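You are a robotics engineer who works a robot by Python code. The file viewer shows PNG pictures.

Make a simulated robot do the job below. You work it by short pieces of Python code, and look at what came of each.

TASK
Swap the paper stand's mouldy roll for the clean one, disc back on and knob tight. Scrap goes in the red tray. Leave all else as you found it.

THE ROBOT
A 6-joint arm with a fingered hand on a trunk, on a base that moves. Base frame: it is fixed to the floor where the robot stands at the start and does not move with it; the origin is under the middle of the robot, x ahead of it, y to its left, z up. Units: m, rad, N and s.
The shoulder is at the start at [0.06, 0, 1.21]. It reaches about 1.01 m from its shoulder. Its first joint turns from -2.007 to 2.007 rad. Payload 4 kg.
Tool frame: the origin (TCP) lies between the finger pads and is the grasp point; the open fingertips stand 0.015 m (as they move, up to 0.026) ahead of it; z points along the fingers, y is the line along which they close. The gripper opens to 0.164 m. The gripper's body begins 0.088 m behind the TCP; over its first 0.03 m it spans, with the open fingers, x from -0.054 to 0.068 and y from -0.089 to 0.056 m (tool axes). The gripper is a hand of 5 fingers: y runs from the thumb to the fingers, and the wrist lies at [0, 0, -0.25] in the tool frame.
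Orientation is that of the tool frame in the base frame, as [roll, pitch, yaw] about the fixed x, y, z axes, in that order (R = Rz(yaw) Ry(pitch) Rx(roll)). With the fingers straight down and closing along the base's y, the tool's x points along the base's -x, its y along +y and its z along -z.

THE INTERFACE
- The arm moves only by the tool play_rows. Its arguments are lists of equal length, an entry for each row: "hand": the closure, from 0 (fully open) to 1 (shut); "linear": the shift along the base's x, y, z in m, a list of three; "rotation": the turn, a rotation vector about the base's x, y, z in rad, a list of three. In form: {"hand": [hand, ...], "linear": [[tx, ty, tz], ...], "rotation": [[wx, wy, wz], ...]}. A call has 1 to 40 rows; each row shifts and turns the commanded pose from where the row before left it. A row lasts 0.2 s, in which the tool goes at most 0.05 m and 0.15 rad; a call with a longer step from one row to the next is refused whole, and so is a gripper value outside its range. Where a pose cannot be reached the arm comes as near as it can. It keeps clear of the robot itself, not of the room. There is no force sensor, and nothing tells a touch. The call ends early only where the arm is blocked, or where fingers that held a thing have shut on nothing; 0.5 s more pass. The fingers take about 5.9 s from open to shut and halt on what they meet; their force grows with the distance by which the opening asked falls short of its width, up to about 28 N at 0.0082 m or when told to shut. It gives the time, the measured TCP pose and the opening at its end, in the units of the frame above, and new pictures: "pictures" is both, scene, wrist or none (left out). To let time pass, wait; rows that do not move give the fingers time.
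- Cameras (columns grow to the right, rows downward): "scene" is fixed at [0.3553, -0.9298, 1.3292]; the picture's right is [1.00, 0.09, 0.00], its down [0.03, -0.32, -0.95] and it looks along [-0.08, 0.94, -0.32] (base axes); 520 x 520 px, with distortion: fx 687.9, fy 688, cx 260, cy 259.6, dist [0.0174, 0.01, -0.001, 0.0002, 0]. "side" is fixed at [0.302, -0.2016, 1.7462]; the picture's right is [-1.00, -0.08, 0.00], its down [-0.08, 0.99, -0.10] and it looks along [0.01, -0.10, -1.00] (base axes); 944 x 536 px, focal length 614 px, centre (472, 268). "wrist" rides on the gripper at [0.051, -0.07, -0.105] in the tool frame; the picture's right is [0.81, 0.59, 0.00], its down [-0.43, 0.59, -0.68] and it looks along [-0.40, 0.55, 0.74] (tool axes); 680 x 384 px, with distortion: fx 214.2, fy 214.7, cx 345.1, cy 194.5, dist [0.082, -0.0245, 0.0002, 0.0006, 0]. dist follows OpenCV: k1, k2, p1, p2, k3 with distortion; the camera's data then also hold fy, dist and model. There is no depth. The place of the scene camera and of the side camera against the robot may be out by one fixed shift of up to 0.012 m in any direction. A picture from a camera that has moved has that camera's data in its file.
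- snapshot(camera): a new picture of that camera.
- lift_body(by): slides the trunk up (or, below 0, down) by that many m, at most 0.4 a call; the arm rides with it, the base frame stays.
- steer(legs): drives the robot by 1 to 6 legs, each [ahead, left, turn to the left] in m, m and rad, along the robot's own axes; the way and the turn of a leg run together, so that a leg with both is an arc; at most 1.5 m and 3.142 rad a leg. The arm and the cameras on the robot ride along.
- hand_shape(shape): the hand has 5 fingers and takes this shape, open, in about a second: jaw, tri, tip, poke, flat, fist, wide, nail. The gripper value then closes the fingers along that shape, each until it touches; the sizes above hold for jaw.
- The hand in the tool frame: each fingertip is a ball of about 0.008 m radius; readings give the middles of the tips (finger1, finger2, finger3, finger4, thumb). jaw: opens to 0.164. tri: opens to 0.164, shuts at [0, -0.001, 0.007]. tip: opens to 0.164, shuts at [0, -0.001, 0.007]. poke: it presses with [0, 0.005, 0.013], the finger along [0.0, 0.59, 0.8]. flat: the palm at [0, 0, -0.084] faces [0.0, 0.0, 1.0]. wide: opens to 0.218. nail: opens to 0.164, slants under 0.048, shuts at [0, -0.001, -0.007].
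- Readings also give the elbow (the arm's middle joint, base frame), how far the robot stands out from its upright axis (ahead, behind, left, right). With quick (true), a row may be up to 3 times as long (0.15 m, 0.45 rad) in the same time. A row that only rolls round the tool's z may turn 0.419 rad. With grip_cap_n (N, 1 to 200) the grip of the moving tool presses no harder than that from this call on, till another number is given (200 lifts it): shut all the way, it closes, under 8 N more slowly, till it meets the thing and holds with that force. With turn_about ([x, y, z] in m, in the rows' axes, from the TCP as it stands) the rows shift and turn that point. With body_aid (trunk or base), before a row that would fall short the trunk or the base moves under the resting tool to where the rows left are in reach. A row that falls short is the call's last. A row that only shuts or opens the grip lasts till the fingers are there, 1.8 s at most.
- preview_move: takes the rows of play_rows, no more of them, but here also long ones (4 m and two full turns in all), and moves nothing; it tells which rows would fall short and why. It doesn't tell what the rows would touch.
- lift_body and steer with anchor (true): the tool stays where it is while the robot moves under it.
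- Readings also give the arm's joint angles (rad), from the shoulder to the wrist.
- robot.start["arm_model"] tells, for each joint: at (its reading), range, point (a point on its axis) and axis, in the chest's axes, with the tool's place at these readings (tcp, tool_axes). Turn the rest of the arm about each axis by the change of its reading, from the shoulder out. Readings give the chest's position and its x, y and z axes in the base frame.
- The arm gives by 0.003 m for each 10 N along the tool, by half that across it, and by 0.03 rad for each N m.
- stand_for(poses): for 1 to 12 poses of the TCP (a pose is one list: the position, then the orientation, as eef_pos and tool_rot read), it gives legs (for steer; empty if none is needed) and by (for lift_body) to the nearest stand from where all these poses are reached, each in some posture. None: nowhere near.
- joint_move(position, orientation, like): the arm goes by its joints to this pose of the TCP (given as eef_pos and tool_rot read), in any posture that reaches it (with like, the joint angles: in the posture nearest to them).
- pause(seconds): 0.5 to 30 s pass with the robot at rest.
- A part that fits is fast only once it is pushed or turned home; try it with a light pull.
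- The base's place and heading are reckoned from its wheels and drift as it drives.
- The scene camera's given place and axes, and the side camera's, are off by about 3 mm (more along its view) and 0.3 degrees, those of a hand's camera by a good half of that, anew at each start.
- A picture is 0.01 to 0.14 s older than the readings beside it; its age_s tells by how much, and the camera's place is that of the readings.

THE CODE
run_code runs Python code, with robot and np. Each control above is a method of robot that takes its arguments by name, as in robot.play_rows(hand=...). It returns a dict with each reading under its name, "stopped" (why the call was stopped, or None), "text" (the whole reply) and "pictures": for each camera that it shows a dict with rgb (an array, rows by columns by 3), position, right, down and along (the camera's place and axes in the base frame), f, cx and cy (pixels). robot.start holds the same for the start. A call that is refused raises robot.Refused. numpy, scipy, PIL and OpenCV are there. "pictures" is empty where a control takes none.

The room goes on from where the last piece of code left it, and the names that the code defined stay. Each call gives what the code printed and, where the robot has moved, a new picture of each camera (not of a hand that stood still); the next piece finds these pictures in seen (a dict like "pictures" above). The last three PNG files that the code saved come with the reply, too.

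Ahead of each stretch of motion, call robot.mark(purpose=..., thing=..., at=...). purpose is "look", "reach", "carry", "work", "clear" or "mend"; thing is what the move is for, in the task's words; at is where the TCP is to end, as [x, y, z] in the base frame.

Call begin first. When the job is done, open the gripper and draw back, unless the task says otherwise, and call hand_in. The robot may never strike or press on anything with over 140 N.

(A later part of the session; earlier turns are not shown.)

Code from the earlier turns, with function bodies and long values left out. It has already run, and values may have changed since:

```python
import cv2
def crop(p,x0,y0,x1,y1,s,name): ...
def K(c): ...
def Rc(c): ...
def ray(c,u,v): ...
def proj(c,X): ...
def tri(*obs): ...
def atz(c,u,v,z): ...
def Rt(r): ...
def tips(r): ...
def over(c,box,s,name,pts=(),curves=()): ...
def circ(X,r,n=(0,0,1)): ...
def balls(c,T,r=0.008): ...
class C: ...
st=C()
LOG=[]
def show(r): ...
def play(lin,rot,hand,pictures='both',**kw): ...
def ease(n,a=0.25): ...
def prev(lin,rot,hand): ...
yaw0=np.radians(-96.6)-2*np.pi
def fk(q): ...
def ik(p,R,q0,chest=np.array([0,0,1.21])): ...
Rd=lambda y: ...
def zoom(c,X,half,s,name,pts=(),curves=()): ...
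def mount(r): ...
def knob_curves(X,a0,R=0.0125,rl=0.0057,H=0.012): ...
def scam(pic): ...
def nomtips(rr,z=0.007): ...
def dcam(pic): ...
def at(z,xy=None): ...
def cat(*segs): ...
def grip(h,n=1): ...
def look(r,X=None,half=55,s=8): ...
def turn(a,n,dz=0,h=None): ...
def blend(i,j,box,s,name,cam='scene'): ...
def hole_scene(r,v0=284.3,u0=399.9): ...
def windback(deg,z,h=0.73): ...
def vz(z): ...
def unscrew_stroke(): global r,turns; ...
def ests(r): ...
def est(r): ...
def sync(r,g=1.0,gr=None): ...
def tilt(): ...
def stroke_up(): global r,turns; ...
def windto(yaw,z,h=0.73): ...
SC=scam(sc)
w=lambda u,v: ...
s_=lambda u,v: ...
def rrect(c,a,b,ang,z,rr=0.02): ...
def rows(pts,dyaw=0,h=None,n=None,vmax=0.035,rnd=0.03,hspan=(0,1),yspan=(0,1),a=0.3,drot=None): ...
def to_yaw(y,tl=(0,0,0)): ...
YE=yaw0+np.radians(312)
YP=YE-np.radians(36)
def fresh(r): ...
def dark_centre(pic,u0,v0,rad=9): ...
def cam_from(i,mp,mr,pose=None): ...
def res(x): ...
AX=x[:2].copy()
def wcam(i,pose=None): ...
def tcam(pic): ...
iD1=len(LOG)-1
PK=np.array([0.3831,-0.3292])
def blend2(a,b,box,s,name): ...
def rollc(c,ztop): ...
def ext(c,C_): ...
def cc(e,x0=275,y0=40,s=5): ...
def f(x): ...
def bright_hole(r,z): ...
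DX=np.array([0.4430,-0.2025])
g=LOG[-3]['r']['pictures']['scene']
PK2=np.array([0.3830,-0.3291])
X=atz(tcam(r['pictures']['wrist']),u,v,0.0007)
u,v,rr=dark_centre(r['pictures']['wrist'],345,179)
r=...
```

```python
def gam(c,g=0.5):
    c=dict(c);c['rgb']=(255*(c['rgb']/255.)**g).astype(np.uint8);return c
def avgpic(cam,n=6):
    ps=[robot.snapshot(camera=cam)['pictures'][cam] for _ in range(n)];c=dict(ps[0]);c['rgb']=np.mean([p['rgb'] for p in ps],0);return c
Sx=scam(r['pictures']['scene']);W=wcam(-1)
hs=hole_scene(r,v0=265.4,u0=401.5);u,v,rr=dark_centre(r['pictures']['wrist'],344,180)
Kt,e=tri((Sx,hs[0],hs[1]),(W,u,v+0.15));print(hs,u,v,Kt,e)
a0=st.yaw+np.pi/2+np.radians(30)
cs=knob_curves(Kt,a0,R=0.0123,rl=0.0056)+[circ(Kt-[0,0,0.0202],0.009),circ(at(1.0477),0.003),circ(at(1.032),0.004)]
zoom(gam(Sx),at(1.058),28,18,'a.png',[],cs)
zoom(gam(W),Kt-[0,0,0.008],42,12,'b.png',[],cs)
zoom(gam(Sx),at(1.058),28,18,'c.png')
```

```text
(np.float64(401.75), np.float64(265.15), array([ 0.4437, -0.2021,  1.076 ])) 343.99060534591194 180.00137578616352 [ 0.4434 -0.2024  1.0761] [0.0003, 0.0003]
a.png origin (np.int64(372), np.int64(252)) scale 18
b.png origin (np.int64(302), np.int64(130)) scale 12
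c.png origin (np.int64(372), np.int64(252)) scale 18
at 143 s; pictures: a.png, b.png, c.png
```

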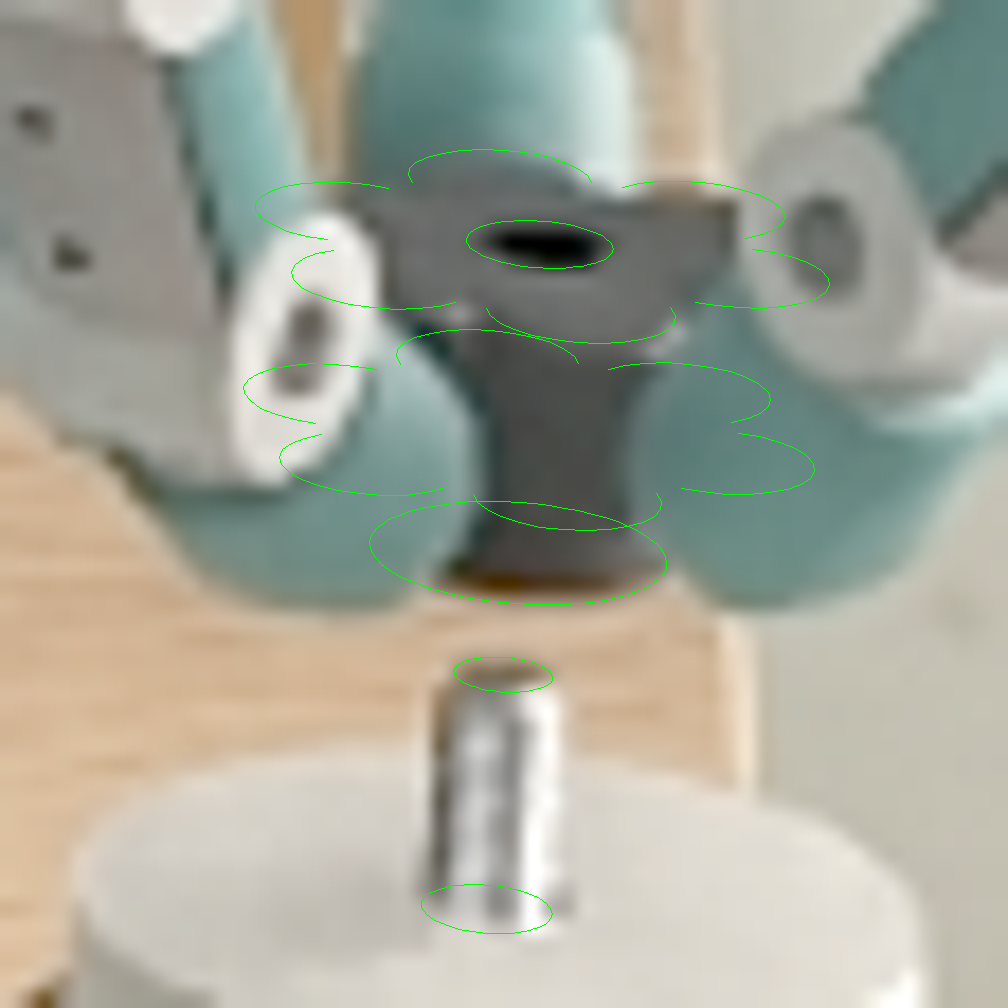

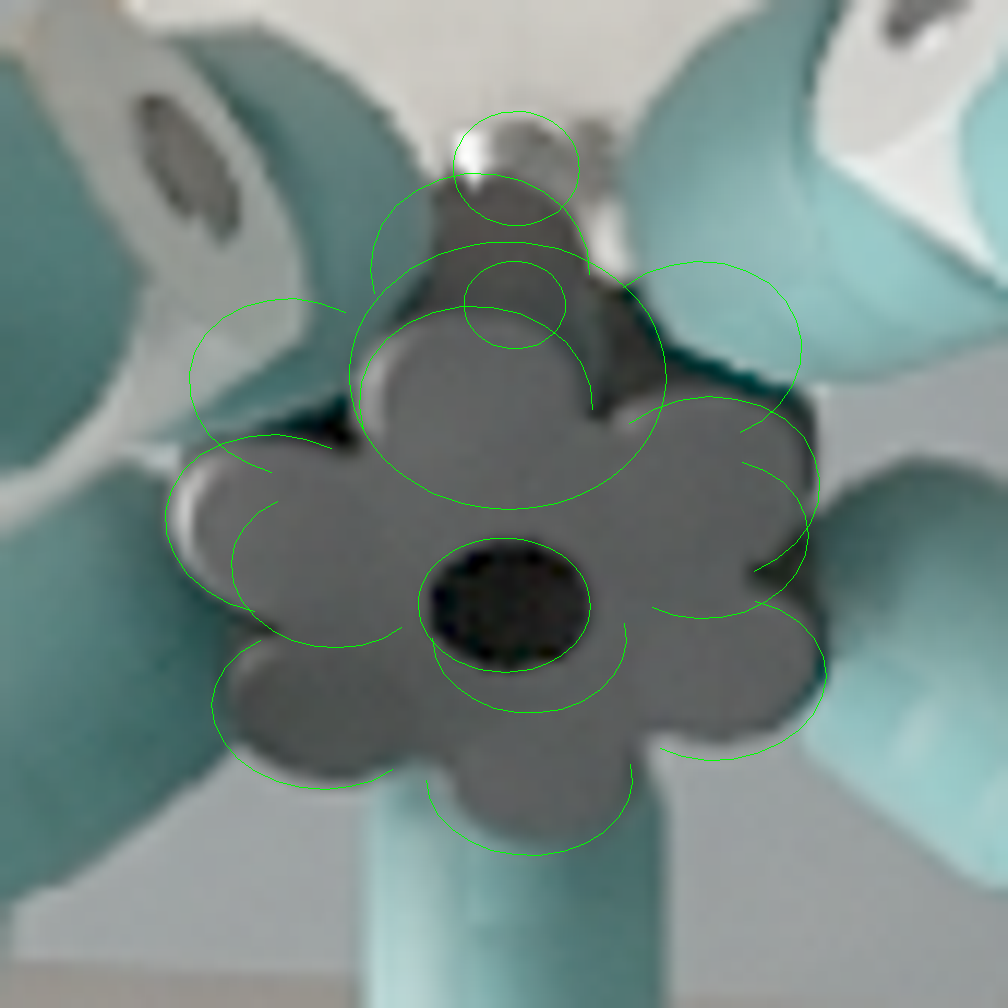

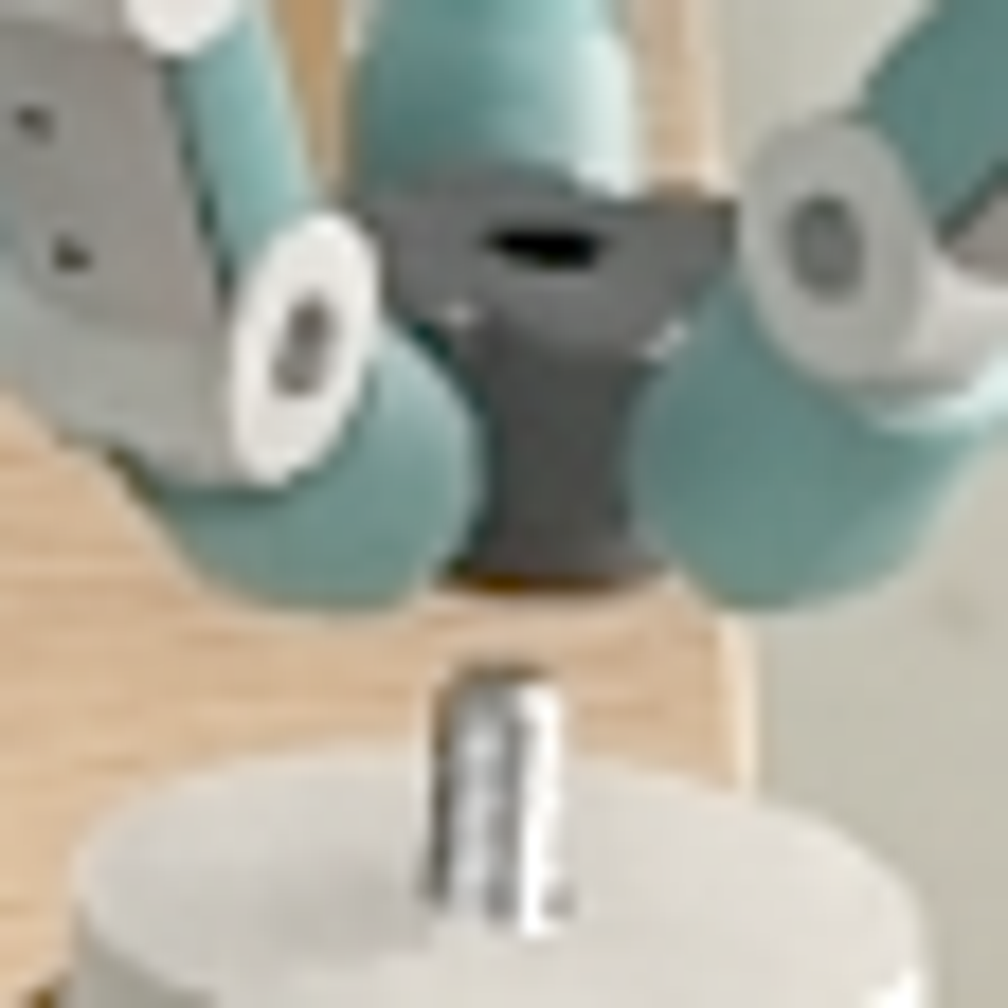

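```python
KX=AX+[-0.0008,-0.0003]
r=play(*rows([at(1.070,KX),at(1.0595,KX)],n=8,a=0.15,rnd=0.002));fresh(r)
print(hole_scene(r,v0=vz(1.0606)),dark_centre(r['pictures']['wrist'],344,180))
look(r)
```

```text
# 44 t 144.9 stopped None pos [0.4409, -0.2009, 1.0653] cmd [ 0.4423 -0.2024  1.0595] d(mm) [-1.4  1.5  5.8]
  rot [-3.141, 0.003, -2.525] err [ 0.0013 -0.0028 -0.0013] w 0.0337 J [0.49, 0.176, 0.0, 2.107, 0.005, 0.855, -2.681] chest [0.0002, 0.001, 1.2109]
  tip r [0.0228 0.0218 0.0221 0.0218 0.0213] ang [ -17.1   52.7  126.7 -161.   -88.4] z [0.0069 0.0053 0.006  0.0046 0.005 ]
  settle px [-0. -0.] age 0.033 est [ 0.4427 -0.2023  1.0646]
(np.float64(398.35), np.float64(279.35), array([ 0.4411, -0.2021,  1.0591])) (np.float64(344.2367035585274), np.float64(180.88527015602185), np.float64(6.192535776550984))
a.png origin (np.int64(344), np.int64(236)) scale 8
at 145 s; pictures: scene, wrist, side, a.png, b.png
```

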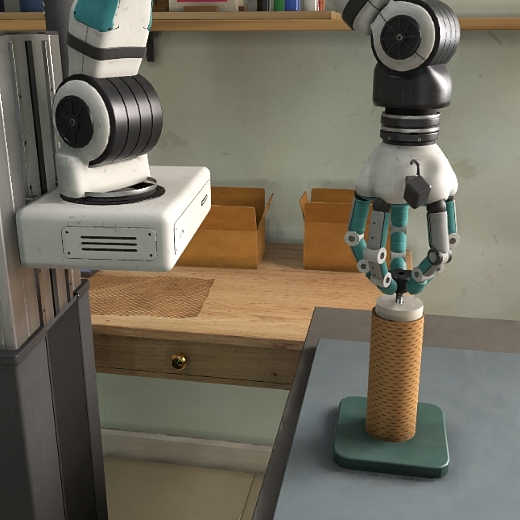

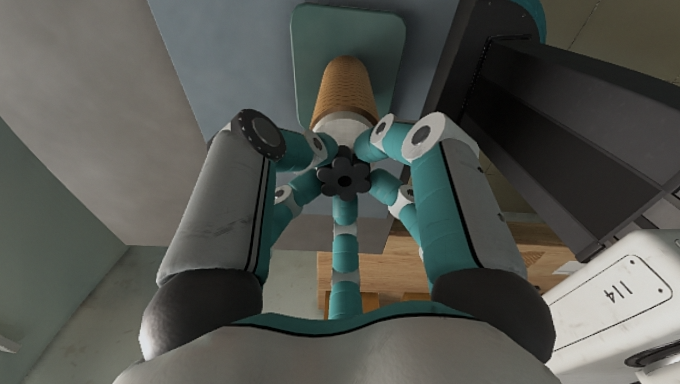

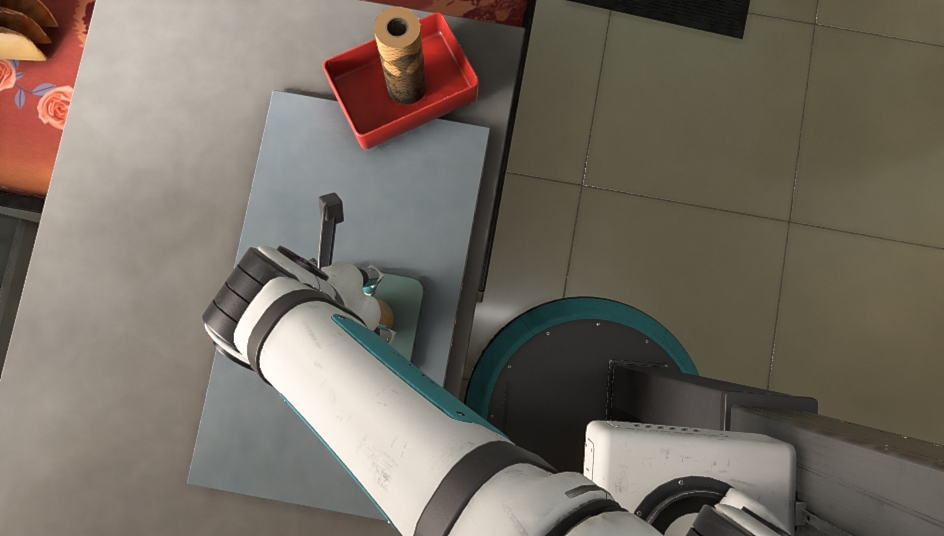

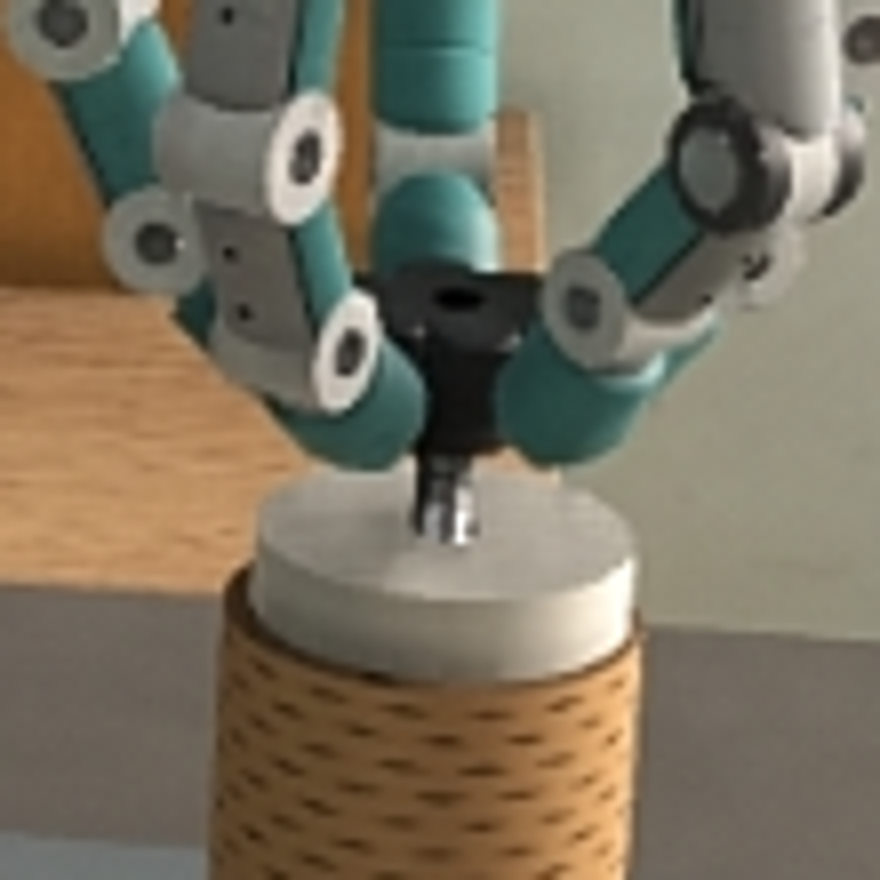

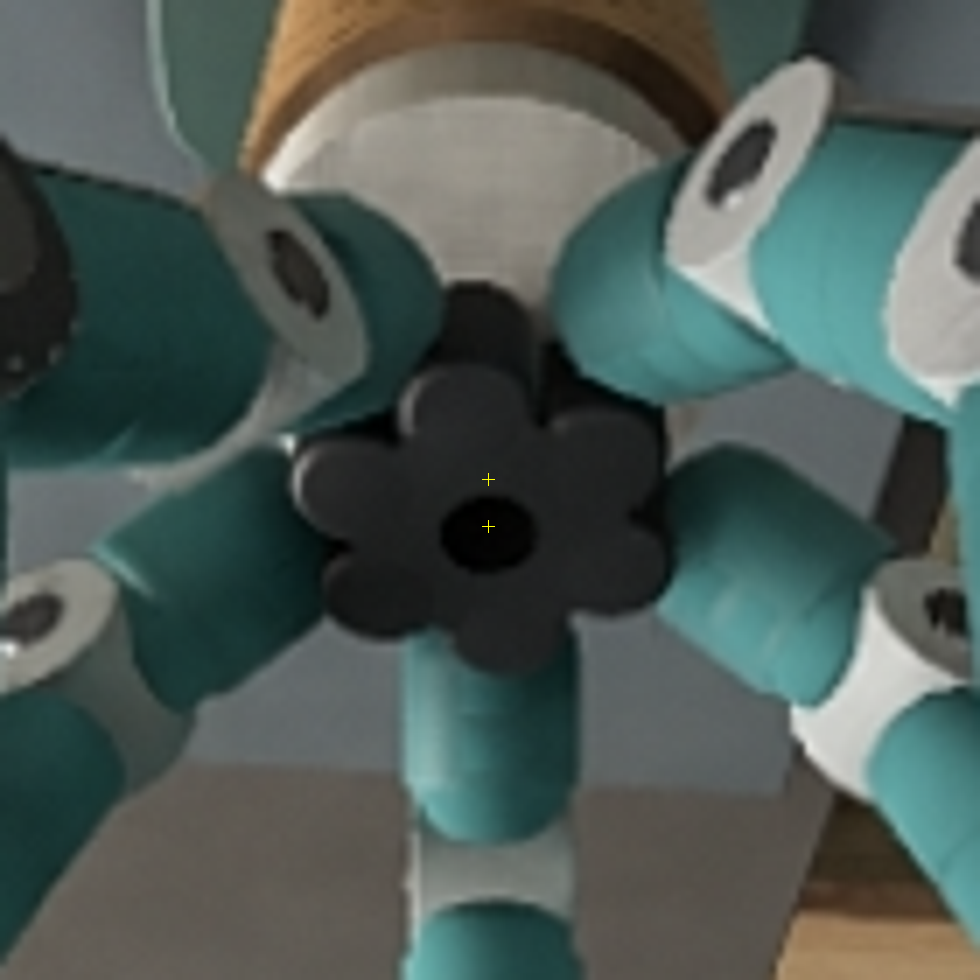

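```python
def knob3d(i,z):
    rr_=LOG[i]['r'];hs=hole_scene(rr_,v0=vz(z),u0=float(proj(SC,at(z))[0]));u,v,rad=dark_centre(rr_['pictures']['wrist'],345,179.5)
    X,e=tri((scam(rr_['pictures']['scene']),hs[0],hs[1]),(wcam(i),u,v+0.15))
    print(i,'scene',hs[2],'wrist',atz(wcam(i),u,v+0.15,hs[2][2]),'tri',X,'uv',round(u,2),round(v,2),round(rad,2),'tcp',est(rr_)[0])
    return X
for i,z in [(7,1.0546),(9,1.0557),(11,1.0568),(13,1.0607),(43,1.076),(44,1.0664)]: knob3d(i,z)
Sx=scam(r['pictures']['scene'])
zoom(gam(Sx),at(1.052),28,18,'a.png')
zoom(gam(scam(LOG[13]['r']['pictures']['scene'])),at(1.052),28,18,'b.png')
blend(13,44,(275,0,415,245),4,'c.png','wrist')
```

```text
7 scene [ 0.4431 -0.2021  1.0548] wrist [ 0.4434 -0.2017  1.0548] tri [ 0.4433 -0.2015  1.0545] uv 345.32 179.92 6.01 tcp [ 0.444  -0.2019  1.0548]
9 scene [ 0.443  -0.2021  1.0559] wrist [ 0.4427 -0.2017  1.0559] tri [ 0.4429 -0.2017  1.0557] uv 345.39 179.62 5.98 tcp [ 0.4434 -0.2025  1.0568]
11 scene [ 0.443  -0.2021  1.057 ] wrist [ 0.4426 -0.2025  1.057 ] tri [ 0.4428 -0.2028  1.0572] uv 345.17 178.79 5.96 tcp [ 0.4432 -0.2019  1.057 ]
13 scene [ 0.4422 -0.2021  1.0608] wrist [ 0.4416 -0.2013  1.0608] tri [ 0.442  -0.2012  1.0606] uv 347.02 178.71 5.99 tcp [ 0.4434 -0.2016  1.0621]
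43 scene [ 0.4437 -0.2021  1.076 ] wrist [ 0.4432 -0.2022  1.076 ] tri [ 0.4434 -0.2024  1.0761] uv 343.99 180.0 6.12 tcp [ 0.443  -0.2015  1.0748]
44 scene [ 0.4433 -0.2021  1.0668] wrist [ 0.4427 -0.2031  1.0668] tri [ 0.4429 -0.2036  1.0673] uv 344.24 180.89 6.19 tcp [ 0.4427 -0.2023  1.0646]
a.png origin (np.int64(372), np.int64(257)) scale 18
b.png origin (np.int64(372), np.int64(257)) scale 18
at 145 s; pictures: a.png, b.png, c.png
```

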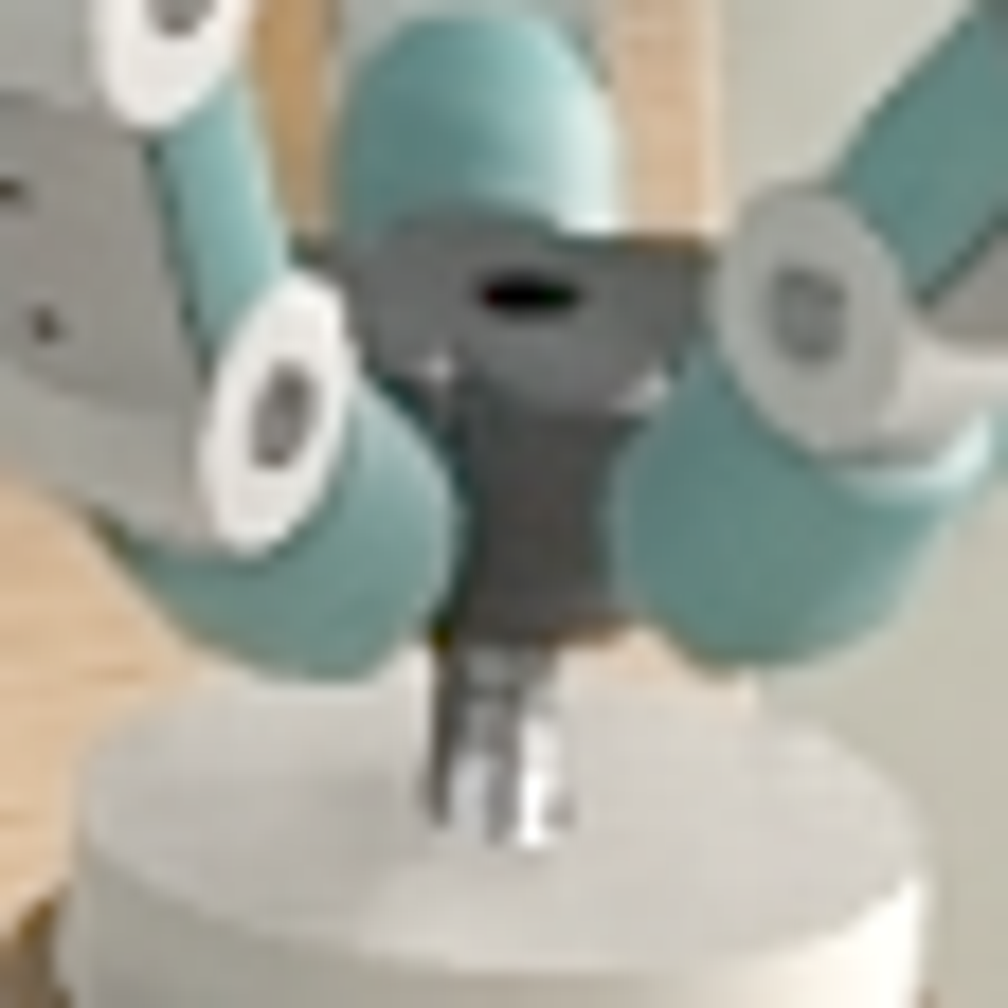

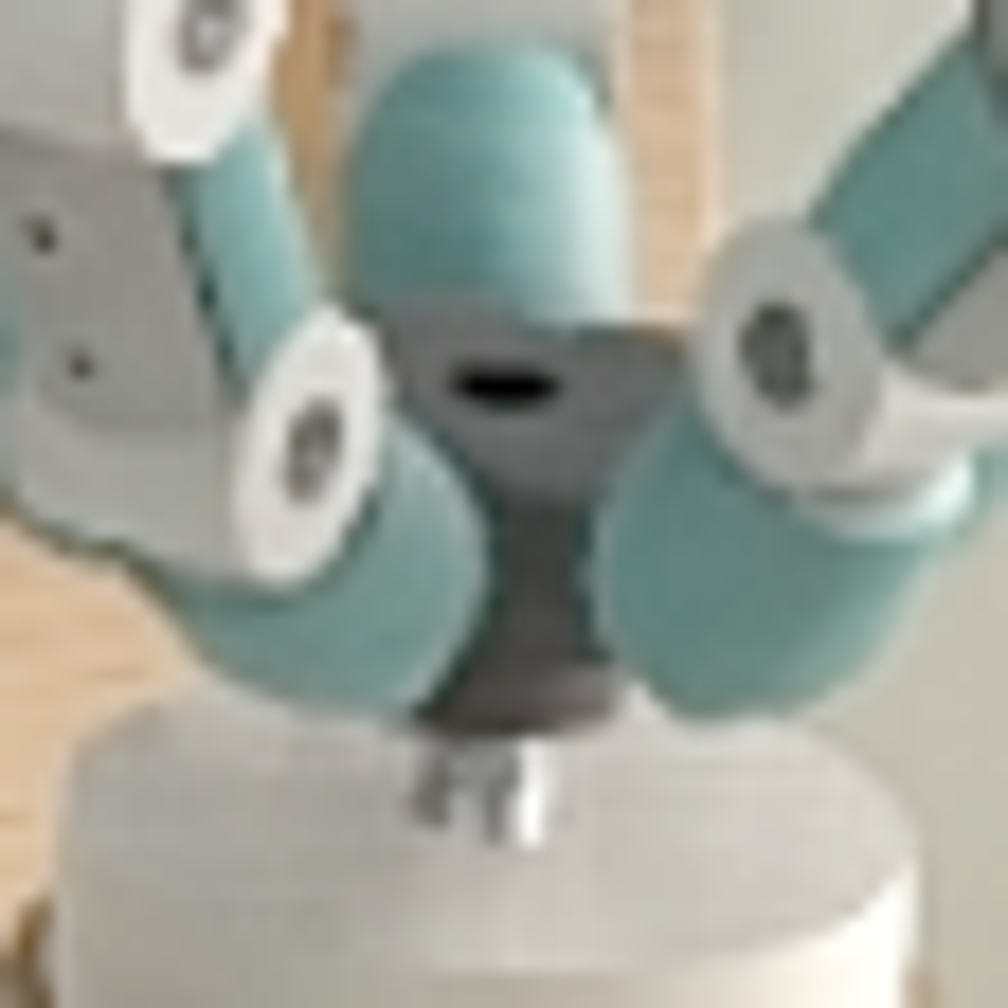

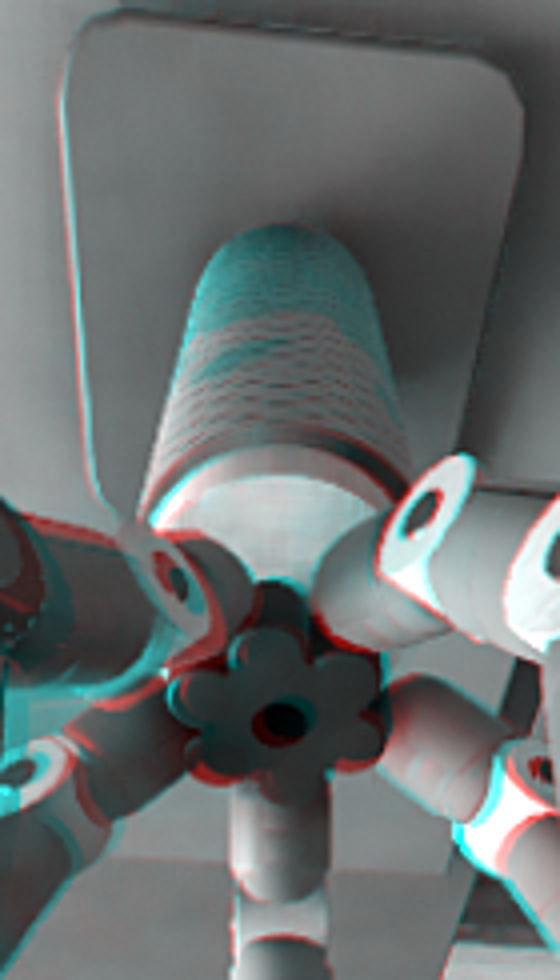

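```python
robot.mark(purpose='mend',thing='knob',at=at(1.057))
KX2=KX+[0,0.0012]
r=play(*rows([at(1.0672,KX),at(1.0672,KX2),at(1.0630,KX2)],n=7,a=0.1,rnd=0.0004));fresh(r)
knob3d(len(LOG)-1,est(r)[0][2]+0.0015)
look(r)
```

```text
# 45 t 146.7 stopped None pos [0.441, -0.2017, 1.0625] cmd [ 0.4423 -0.2012  1.063 ] d(mm) [-1.3 -0.5 -0.5]
  rot [3.141, -0.002, -2.524] err [-0.0007  0.002  -0.0003] w 0.0337 J [0.487, 0.178, 0.0, 2.112, 0.002, 0.853, -2.676] chest [0.0002, 0.0006, 1.2098]
  tip r [0.0228 0.0226 0.0221 0.0218 0.0214] ang [ -17.1   54.6  126.7 -161.   -92.4] z [0.0069 0.0062 0.006  0.0046 0.0043]
  settle px [-0.02  0.03] age 0.04 est [ 0.4421 -0.2019  1.062 ]
45 scene [ 0.4429 -0.2021  1.0635] wrist [ 0.4422 -0.2024  1.0635] tri [ 0.4425 -0.2027  1.0637] uv 344.17 180.56 6.07 tcp [ 0.4421 -0.2019  1.062 ]
a.png origin (np.int64(344), np.int64(236)) scale 8
at 147 s; pictures: scene, wrist, side, a.png, b.png
```

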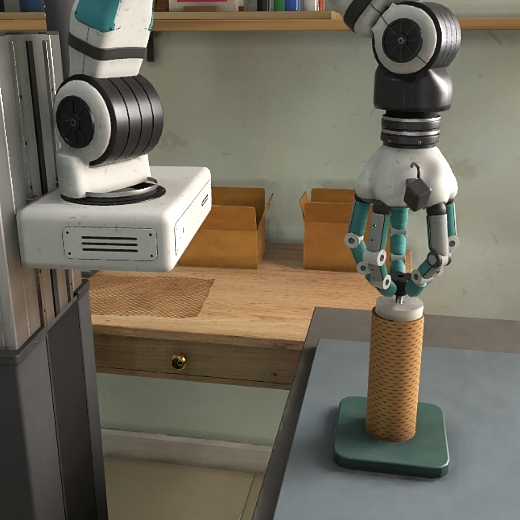

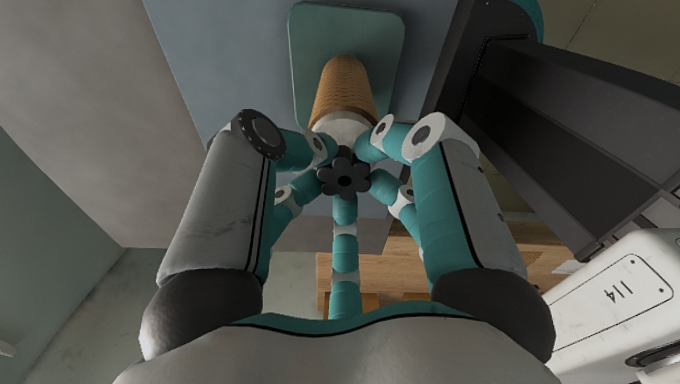

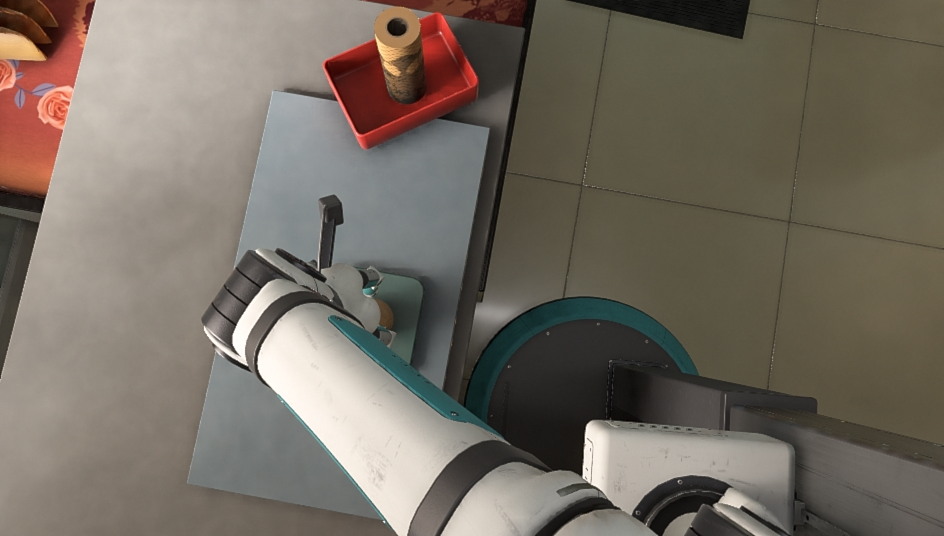

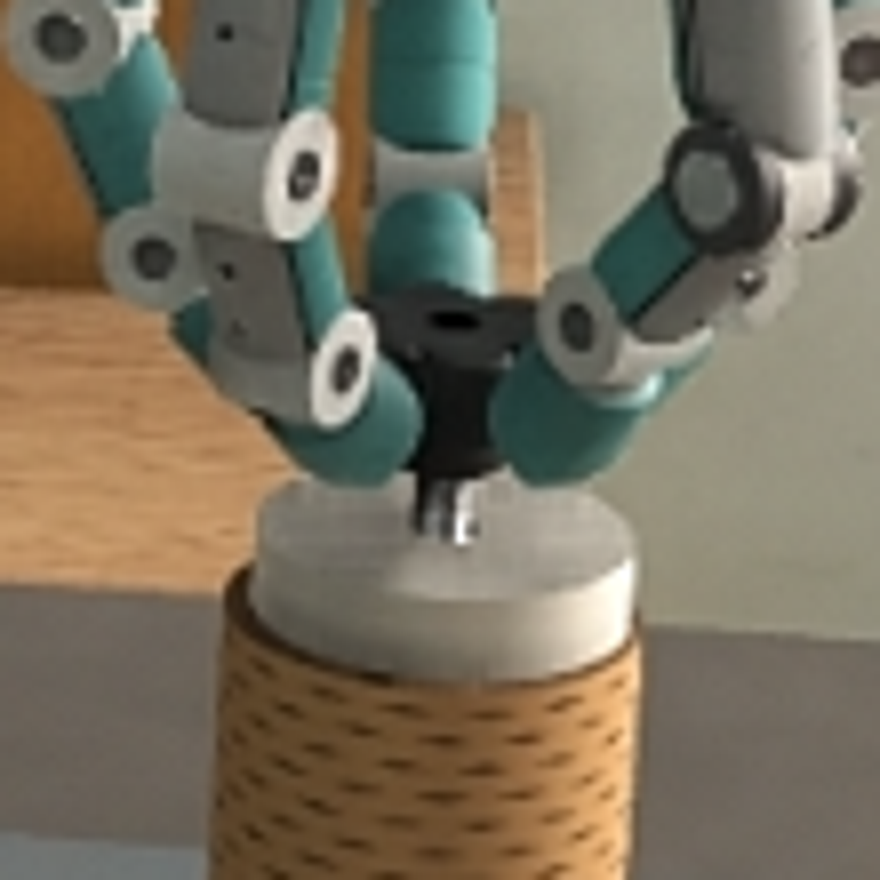

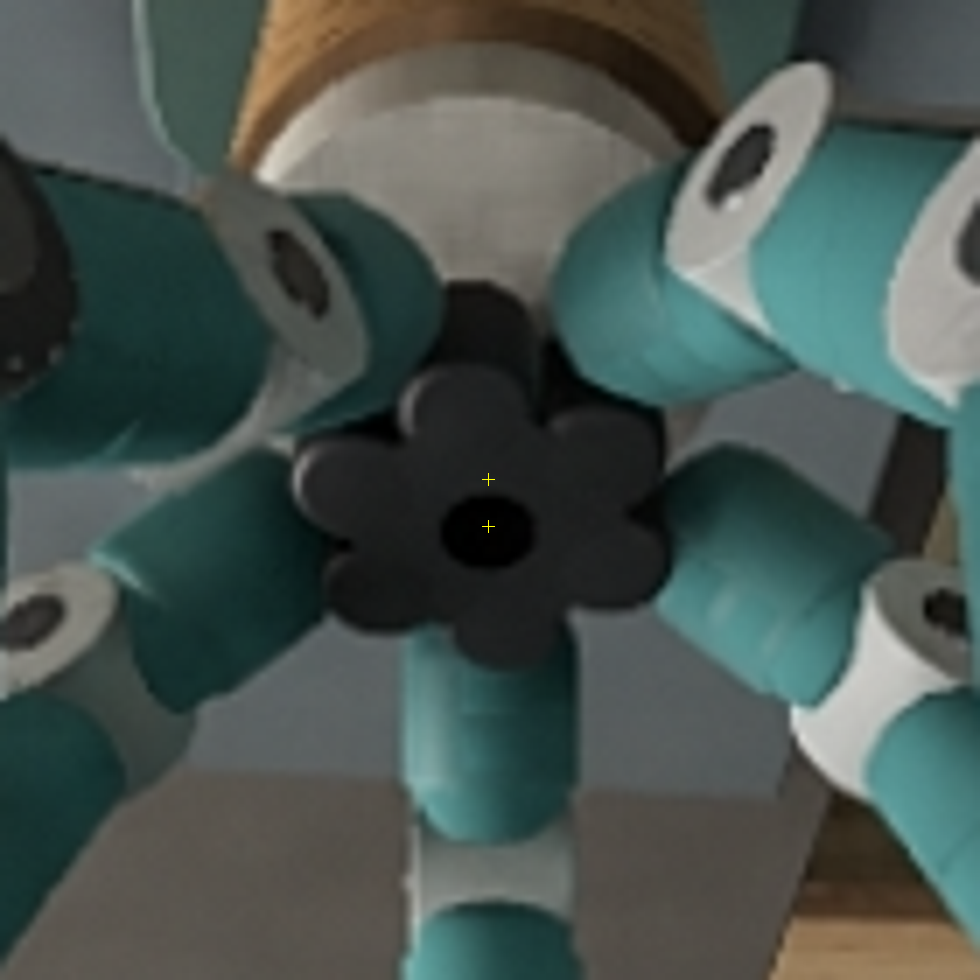

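```python
sync(r,[0.5,0.5,1],0.5)
robot.mark(purpose='work',thing='knob',at=at(1.0525))
r=play(*rows([at(1.0545,[0.4428,-0.2018])],n=4,a=0.1));fresh(r)
X=knob3d(len(LOG)-1,est(r)[0][2]+0.0017)
if X[2]<1.0595 and not r['stopped']:
    lin,rot,hh=turn(np.radians(-288),14,dz=-0.001); lin[:,:2]=(AX-st.p[:2])/14
    r=play(lin,rot,hh);fresh(r)
    knob3d(len(LOG)-1,est(r)[0][2]+0.0017)
look(r)
```

```text
# 46 t 147.8 stopped None pos [0.4434, -0.2007, 1.0571] cmd [ 0.4428 -0.2018  1.0545] d(mm) [0.6 1.1 2.6]
  rot [3.141, 0.0, -2.524] err [ 0.0003 -0.0003  0.    ] w 0.0332 J [0.485, 0.19, 0.0, 2.114, 0.002, 0.838, -2.674] chest [0.0, 0.0007, 1.2099]
  tip r [0.0228 0.0226 0.0221 0.0218 0.0214] ang [ -17.1   54.6  126.7 -161.   -92.4] z [0.0069 0.0062 0.006  0.0046 0.0043]
  settle px [-0.    0.04] age 0.027 est [ 0.4435 -0.2016  1.0559]
46 scene [ 0.4431 -0.2021  1.0577] wrist [ 0.4436 -0.2022  1.0577] tri [ 0.4433 -0.2021  1.0576] uv 344.2 180.65 6.06 tcp [ 0.4435 -0.2016  1.0559]
# 47 t 151.0 stopped None pos [0.4417, -0.202, 1.0555] cmd [ 0.4431 -0.2021  1.0535] d(mm) [-1.4  0.1  2. ]
  rot [3.137, 0.001, -1.272] err [ 0.0002  0.0043 -0.0046] w 0.0332 J [0.485, 0.195, 0.0, 2.11, -0.002, 0.84, 2.361] chest [-0.001, 0.0002, 1.2101]
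  tip r [0.0221 0.0231 0.0221 0.022  0.0209] ang [ -15.7   56.1  126.7 -163.4  -89.5] z [0.0052 0.0053 0.006  0.0047 0.0048]
  settle px [-0.    0.01] age 0.039 est [ 0.4426 -0.2027  1.055 ]
47 scene [ 0.443  -0.2021  1.0567] wrist [ 0.4427 -0.2028  1.0567] tri [ 0.443  -0.2029  1.057 ] uv 344.42 181.24 6.03 tcp [ 0.4426 -0.2027  1.055 ]
a.png origin (np.int64(344), np.int64(236)) scale 8
at 151 s; pictures: scene, wrist, side, a.png, b.png
```

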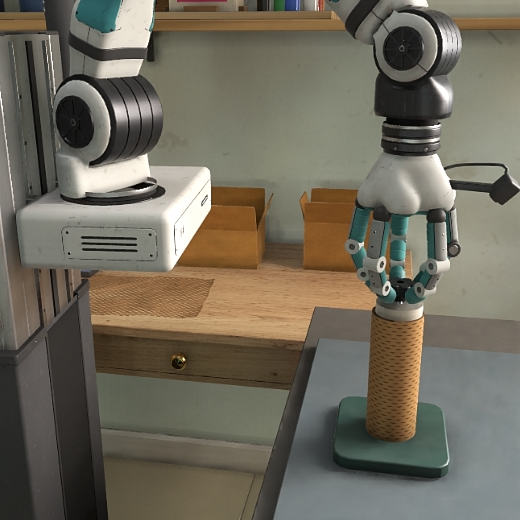

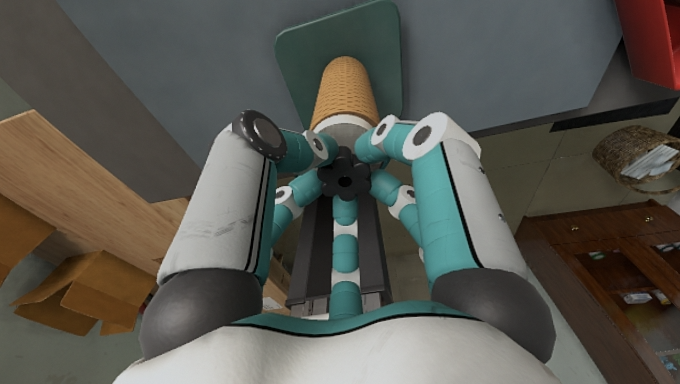

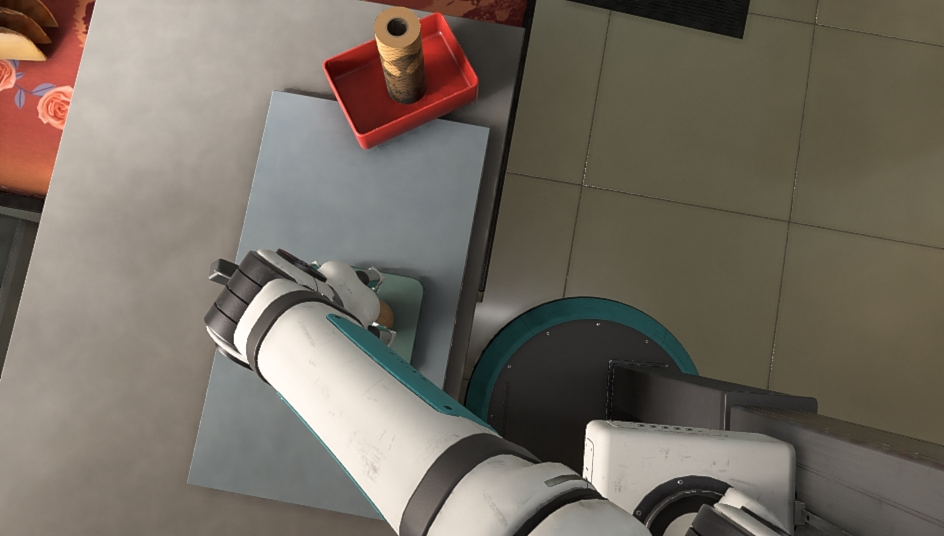

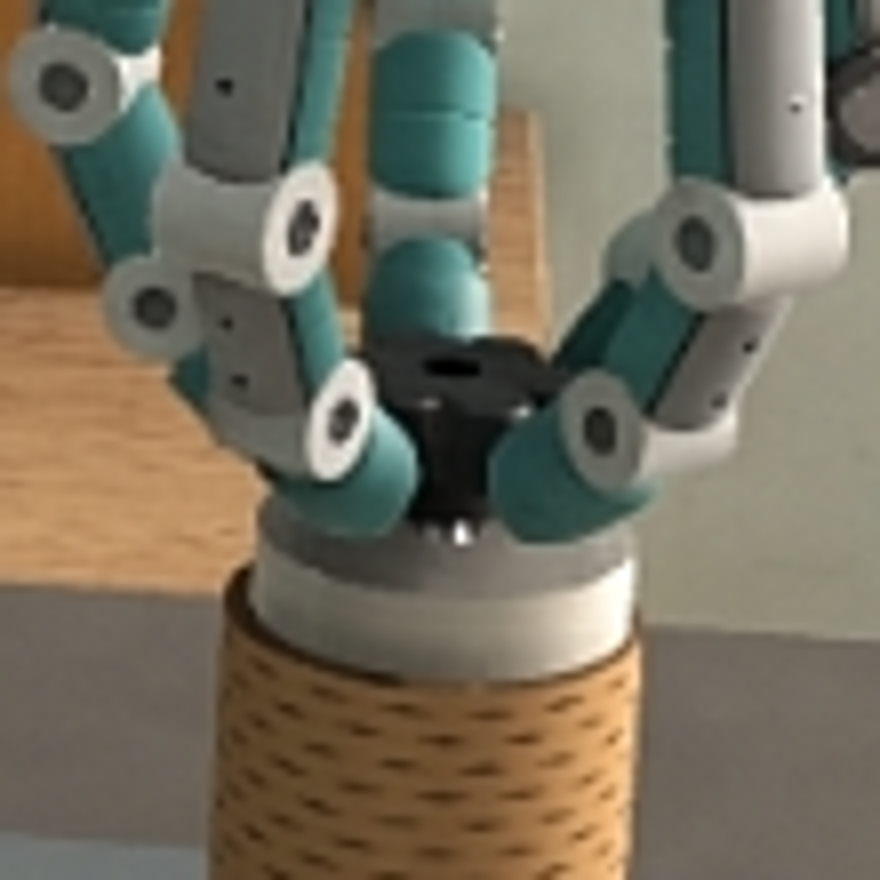

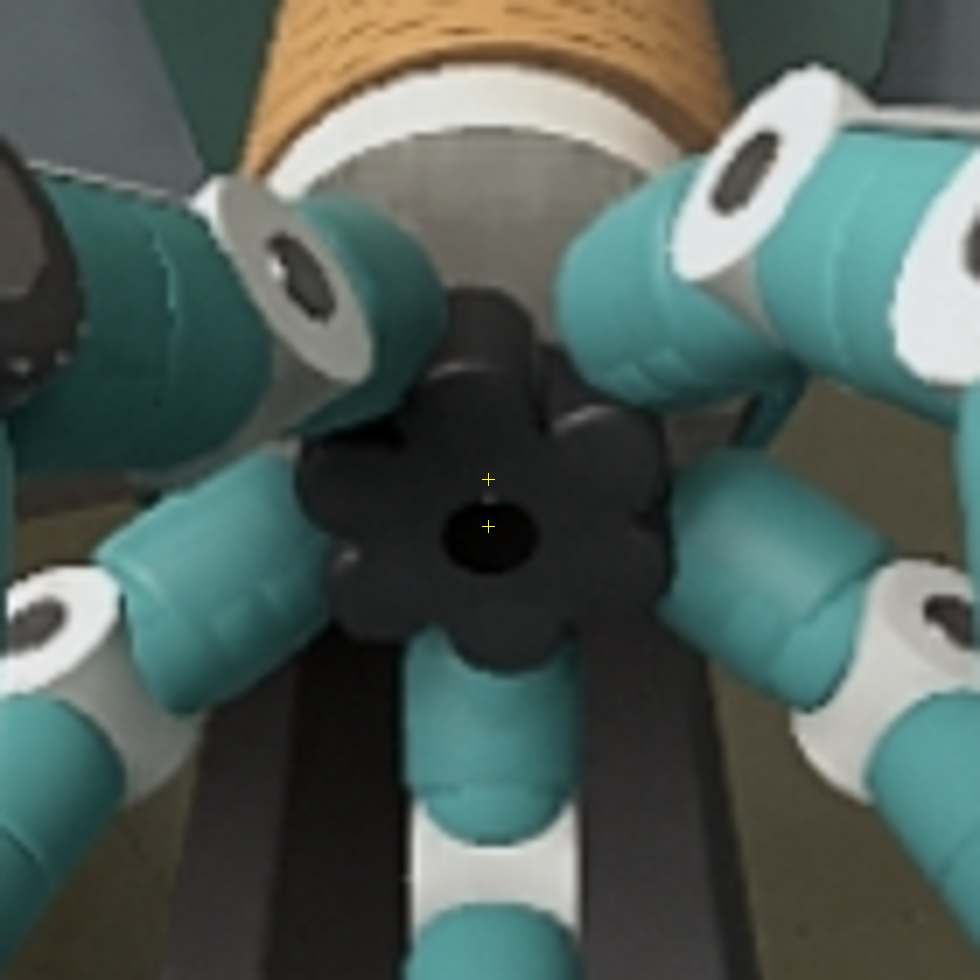

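```python
zk=1.0567;tin=0.8
def base_shift(r):
    a=LOG[40]['r']['pictures']['scene']['rgb'].mean(2);b=r['pictures']['scene']['rgb'].mean(2)
    return np.round(cv2.phaseCorrelate(a[440:490,420:470],b[440:490,420:470])[0],2)
for k in range(3):
    r=windto(yaw0+np.radians(324),zk+0.0003)
    if r['stopped']: break
    l=np.array([np.array(at(zk+0.0003))-st.p])
    r=play(*cat((l,np.zeros((1,3)),np.array([0.76])),grip(0.92,2),turn(yaw0+np.radians(24)-st.yaw,13,dz=-0.0012,h=0.92)));tin+=300/360
    sync(r,0.3)
    z=hole_scene(r,v0=vz(zk-0.001))[2][2];print('turns in',round(tin,2),'knob z',round(z,4),'base',base_shift(r))
    ok=abs(z-(zk-0.00104))<0.0005 and not r['stopped']; zk=z
    if not ok: break
look(r)
```

```text
# 48 t 155.1 stopped None pos [0.4434, -0.2003, 1.0589] cmd [ 0.4431 -0.2021  1.057 ] d(mm) [0.3 1.8 1.9]
  rot [3.138, 0.001, -2.311] err [0.0031 0.0013 0.0033] w 0.0445 J [0.485, 0.188, 0.0, 2.112, 0.002, 0.845, -2.887] chest [0.0024, -0.0007, 1.2092]
  tip r [0.0296 0.0314 0.03   0.0302 0.0288] ang [ -18.5   53.7  125.6 -164.   -88.8] z [0.006  0.0067 0.0067 0.0066 0.0062]
# 49 t 159.6 stopped None pos [0.4413, -0.2014, 1.0566] cmd [ 0.4431 -0.2021  1.0558] d(mm) [-1.8  0.7  0.8]
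  rot [3.139, 0.007, -1.27] err [ 0.0064  0.0026 -0.0029] w 0.0373 J [0.489, 0.194, 0.0, 2.112, 0.003, 0.841, 2.351] chest [0.0027, -0.0004, 1.2092]
  tip r [0.0223 0.0227 0.0235 0.0223 0.0211] ang [ -18.6   51.3  126.9 -160.1  -90.5] z [0.004  0.0048 0.0036 0.0035 0.0041]
turns in 1.63 knob z 1.0556 base [ 0.02 -0.05]
# 50 t 163.5 stopped None pos [0.4424, -0.2013, 1.0576] cmd [ 0.4431 -0.2021  1.0559] d(mm) [-0.7  0.8  1.7]
  rot [3.139, -0.005, -2.307] err [-0.0047  0.005   0.0073] w 0.0442 J [0.485, 0.19, 0.0, 2.114, -0.003, 0.841, -2.889] chest [0.0024, -0.0007, 1.2092]
  tip r [0.0298 0.0298 0.0297 0.0302 0.0298] ang [ -17.6   53.7  127.5 -163.2  -89.8] z [0.0058 0.0061 0.0073 0.0074 0.0061]
# 51 t 168.2 stopped None pos [0.4416, -0.2018, 1.0536] cmd [ 0.4431 -0.2021  1.0547] d(mm) [-1.5  0.3 -1.1]
  rot [3.141, 0.001, -1.274] err [ 0.0022 -0.0011 -0.0069] w 0.0321 J [0.487, 0.194, 0.0, 2.117, 0.002, 0.833, 2.354] chest [0.0023, -0.0007, 1.2092]
  tip r [0.0222 0.023  0.0224 0.0212 0.0207] ang [ -21.7   52.4  125.5 -158.1  -89.4] z [0.0062 0.0062 0.0053 0.0059 0.0054]
turns in 2.47 knob z 1.0546 base [ 0.   -0.11]
# 52 t 172.4 stopped None pos [0.4441, -0.2021, 1.057] cmd [ 0.4431 -0.2021  1.0549] d(mm) [1.  0.  2.1]
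  rot [3.141, 0.002, -2.315] err [ 0.0009 -0.0024 -0.0007] w 0.0439 J [0.489, 0.192, 0.0, 2.112, 0.005, 0.84, -2.889] chest [0.0025, -0.0007, 1.2092]
  tip r [0.0295 0.0299 0.031  0.0296 0.0297] ang [ -16.3   52.5  126.6 -161.1  -89.8] z [0.0052 0.0064 0.0067 0.007  0.0073]
# 53 t 177.1 stopped None pos [0.442, -0.199, 1.0549] cmd [ 0.4431 -0.2021  1.0537] d(mm) [-1.1  3.1  1.2]
  rot [3.141, 0.002, -1.268] err [ 0.0012 -0.0008 -0.0009] w 0.0279 J [0.485, 0.194, 0.0, 2.117, 0.002, 0.833, 2.354] chest [0.0028, -0.0008, 1.2092]
  tip r [0.0219 0.0235 0.0216 0.0219 0.02  ] ang [ -18.9   55.6  125.6 -164.9  -88.3] z [0.0054 0.0076 0.007  0.0056 0.0062]
turns in 3.3 knob z 1.0535 base [ 0.   -0.03]
a.png origin (np.int64(344), np.int64(236)) scale 8
at 177 s; pictures: scene, wrist, side, a.png, b.png
```

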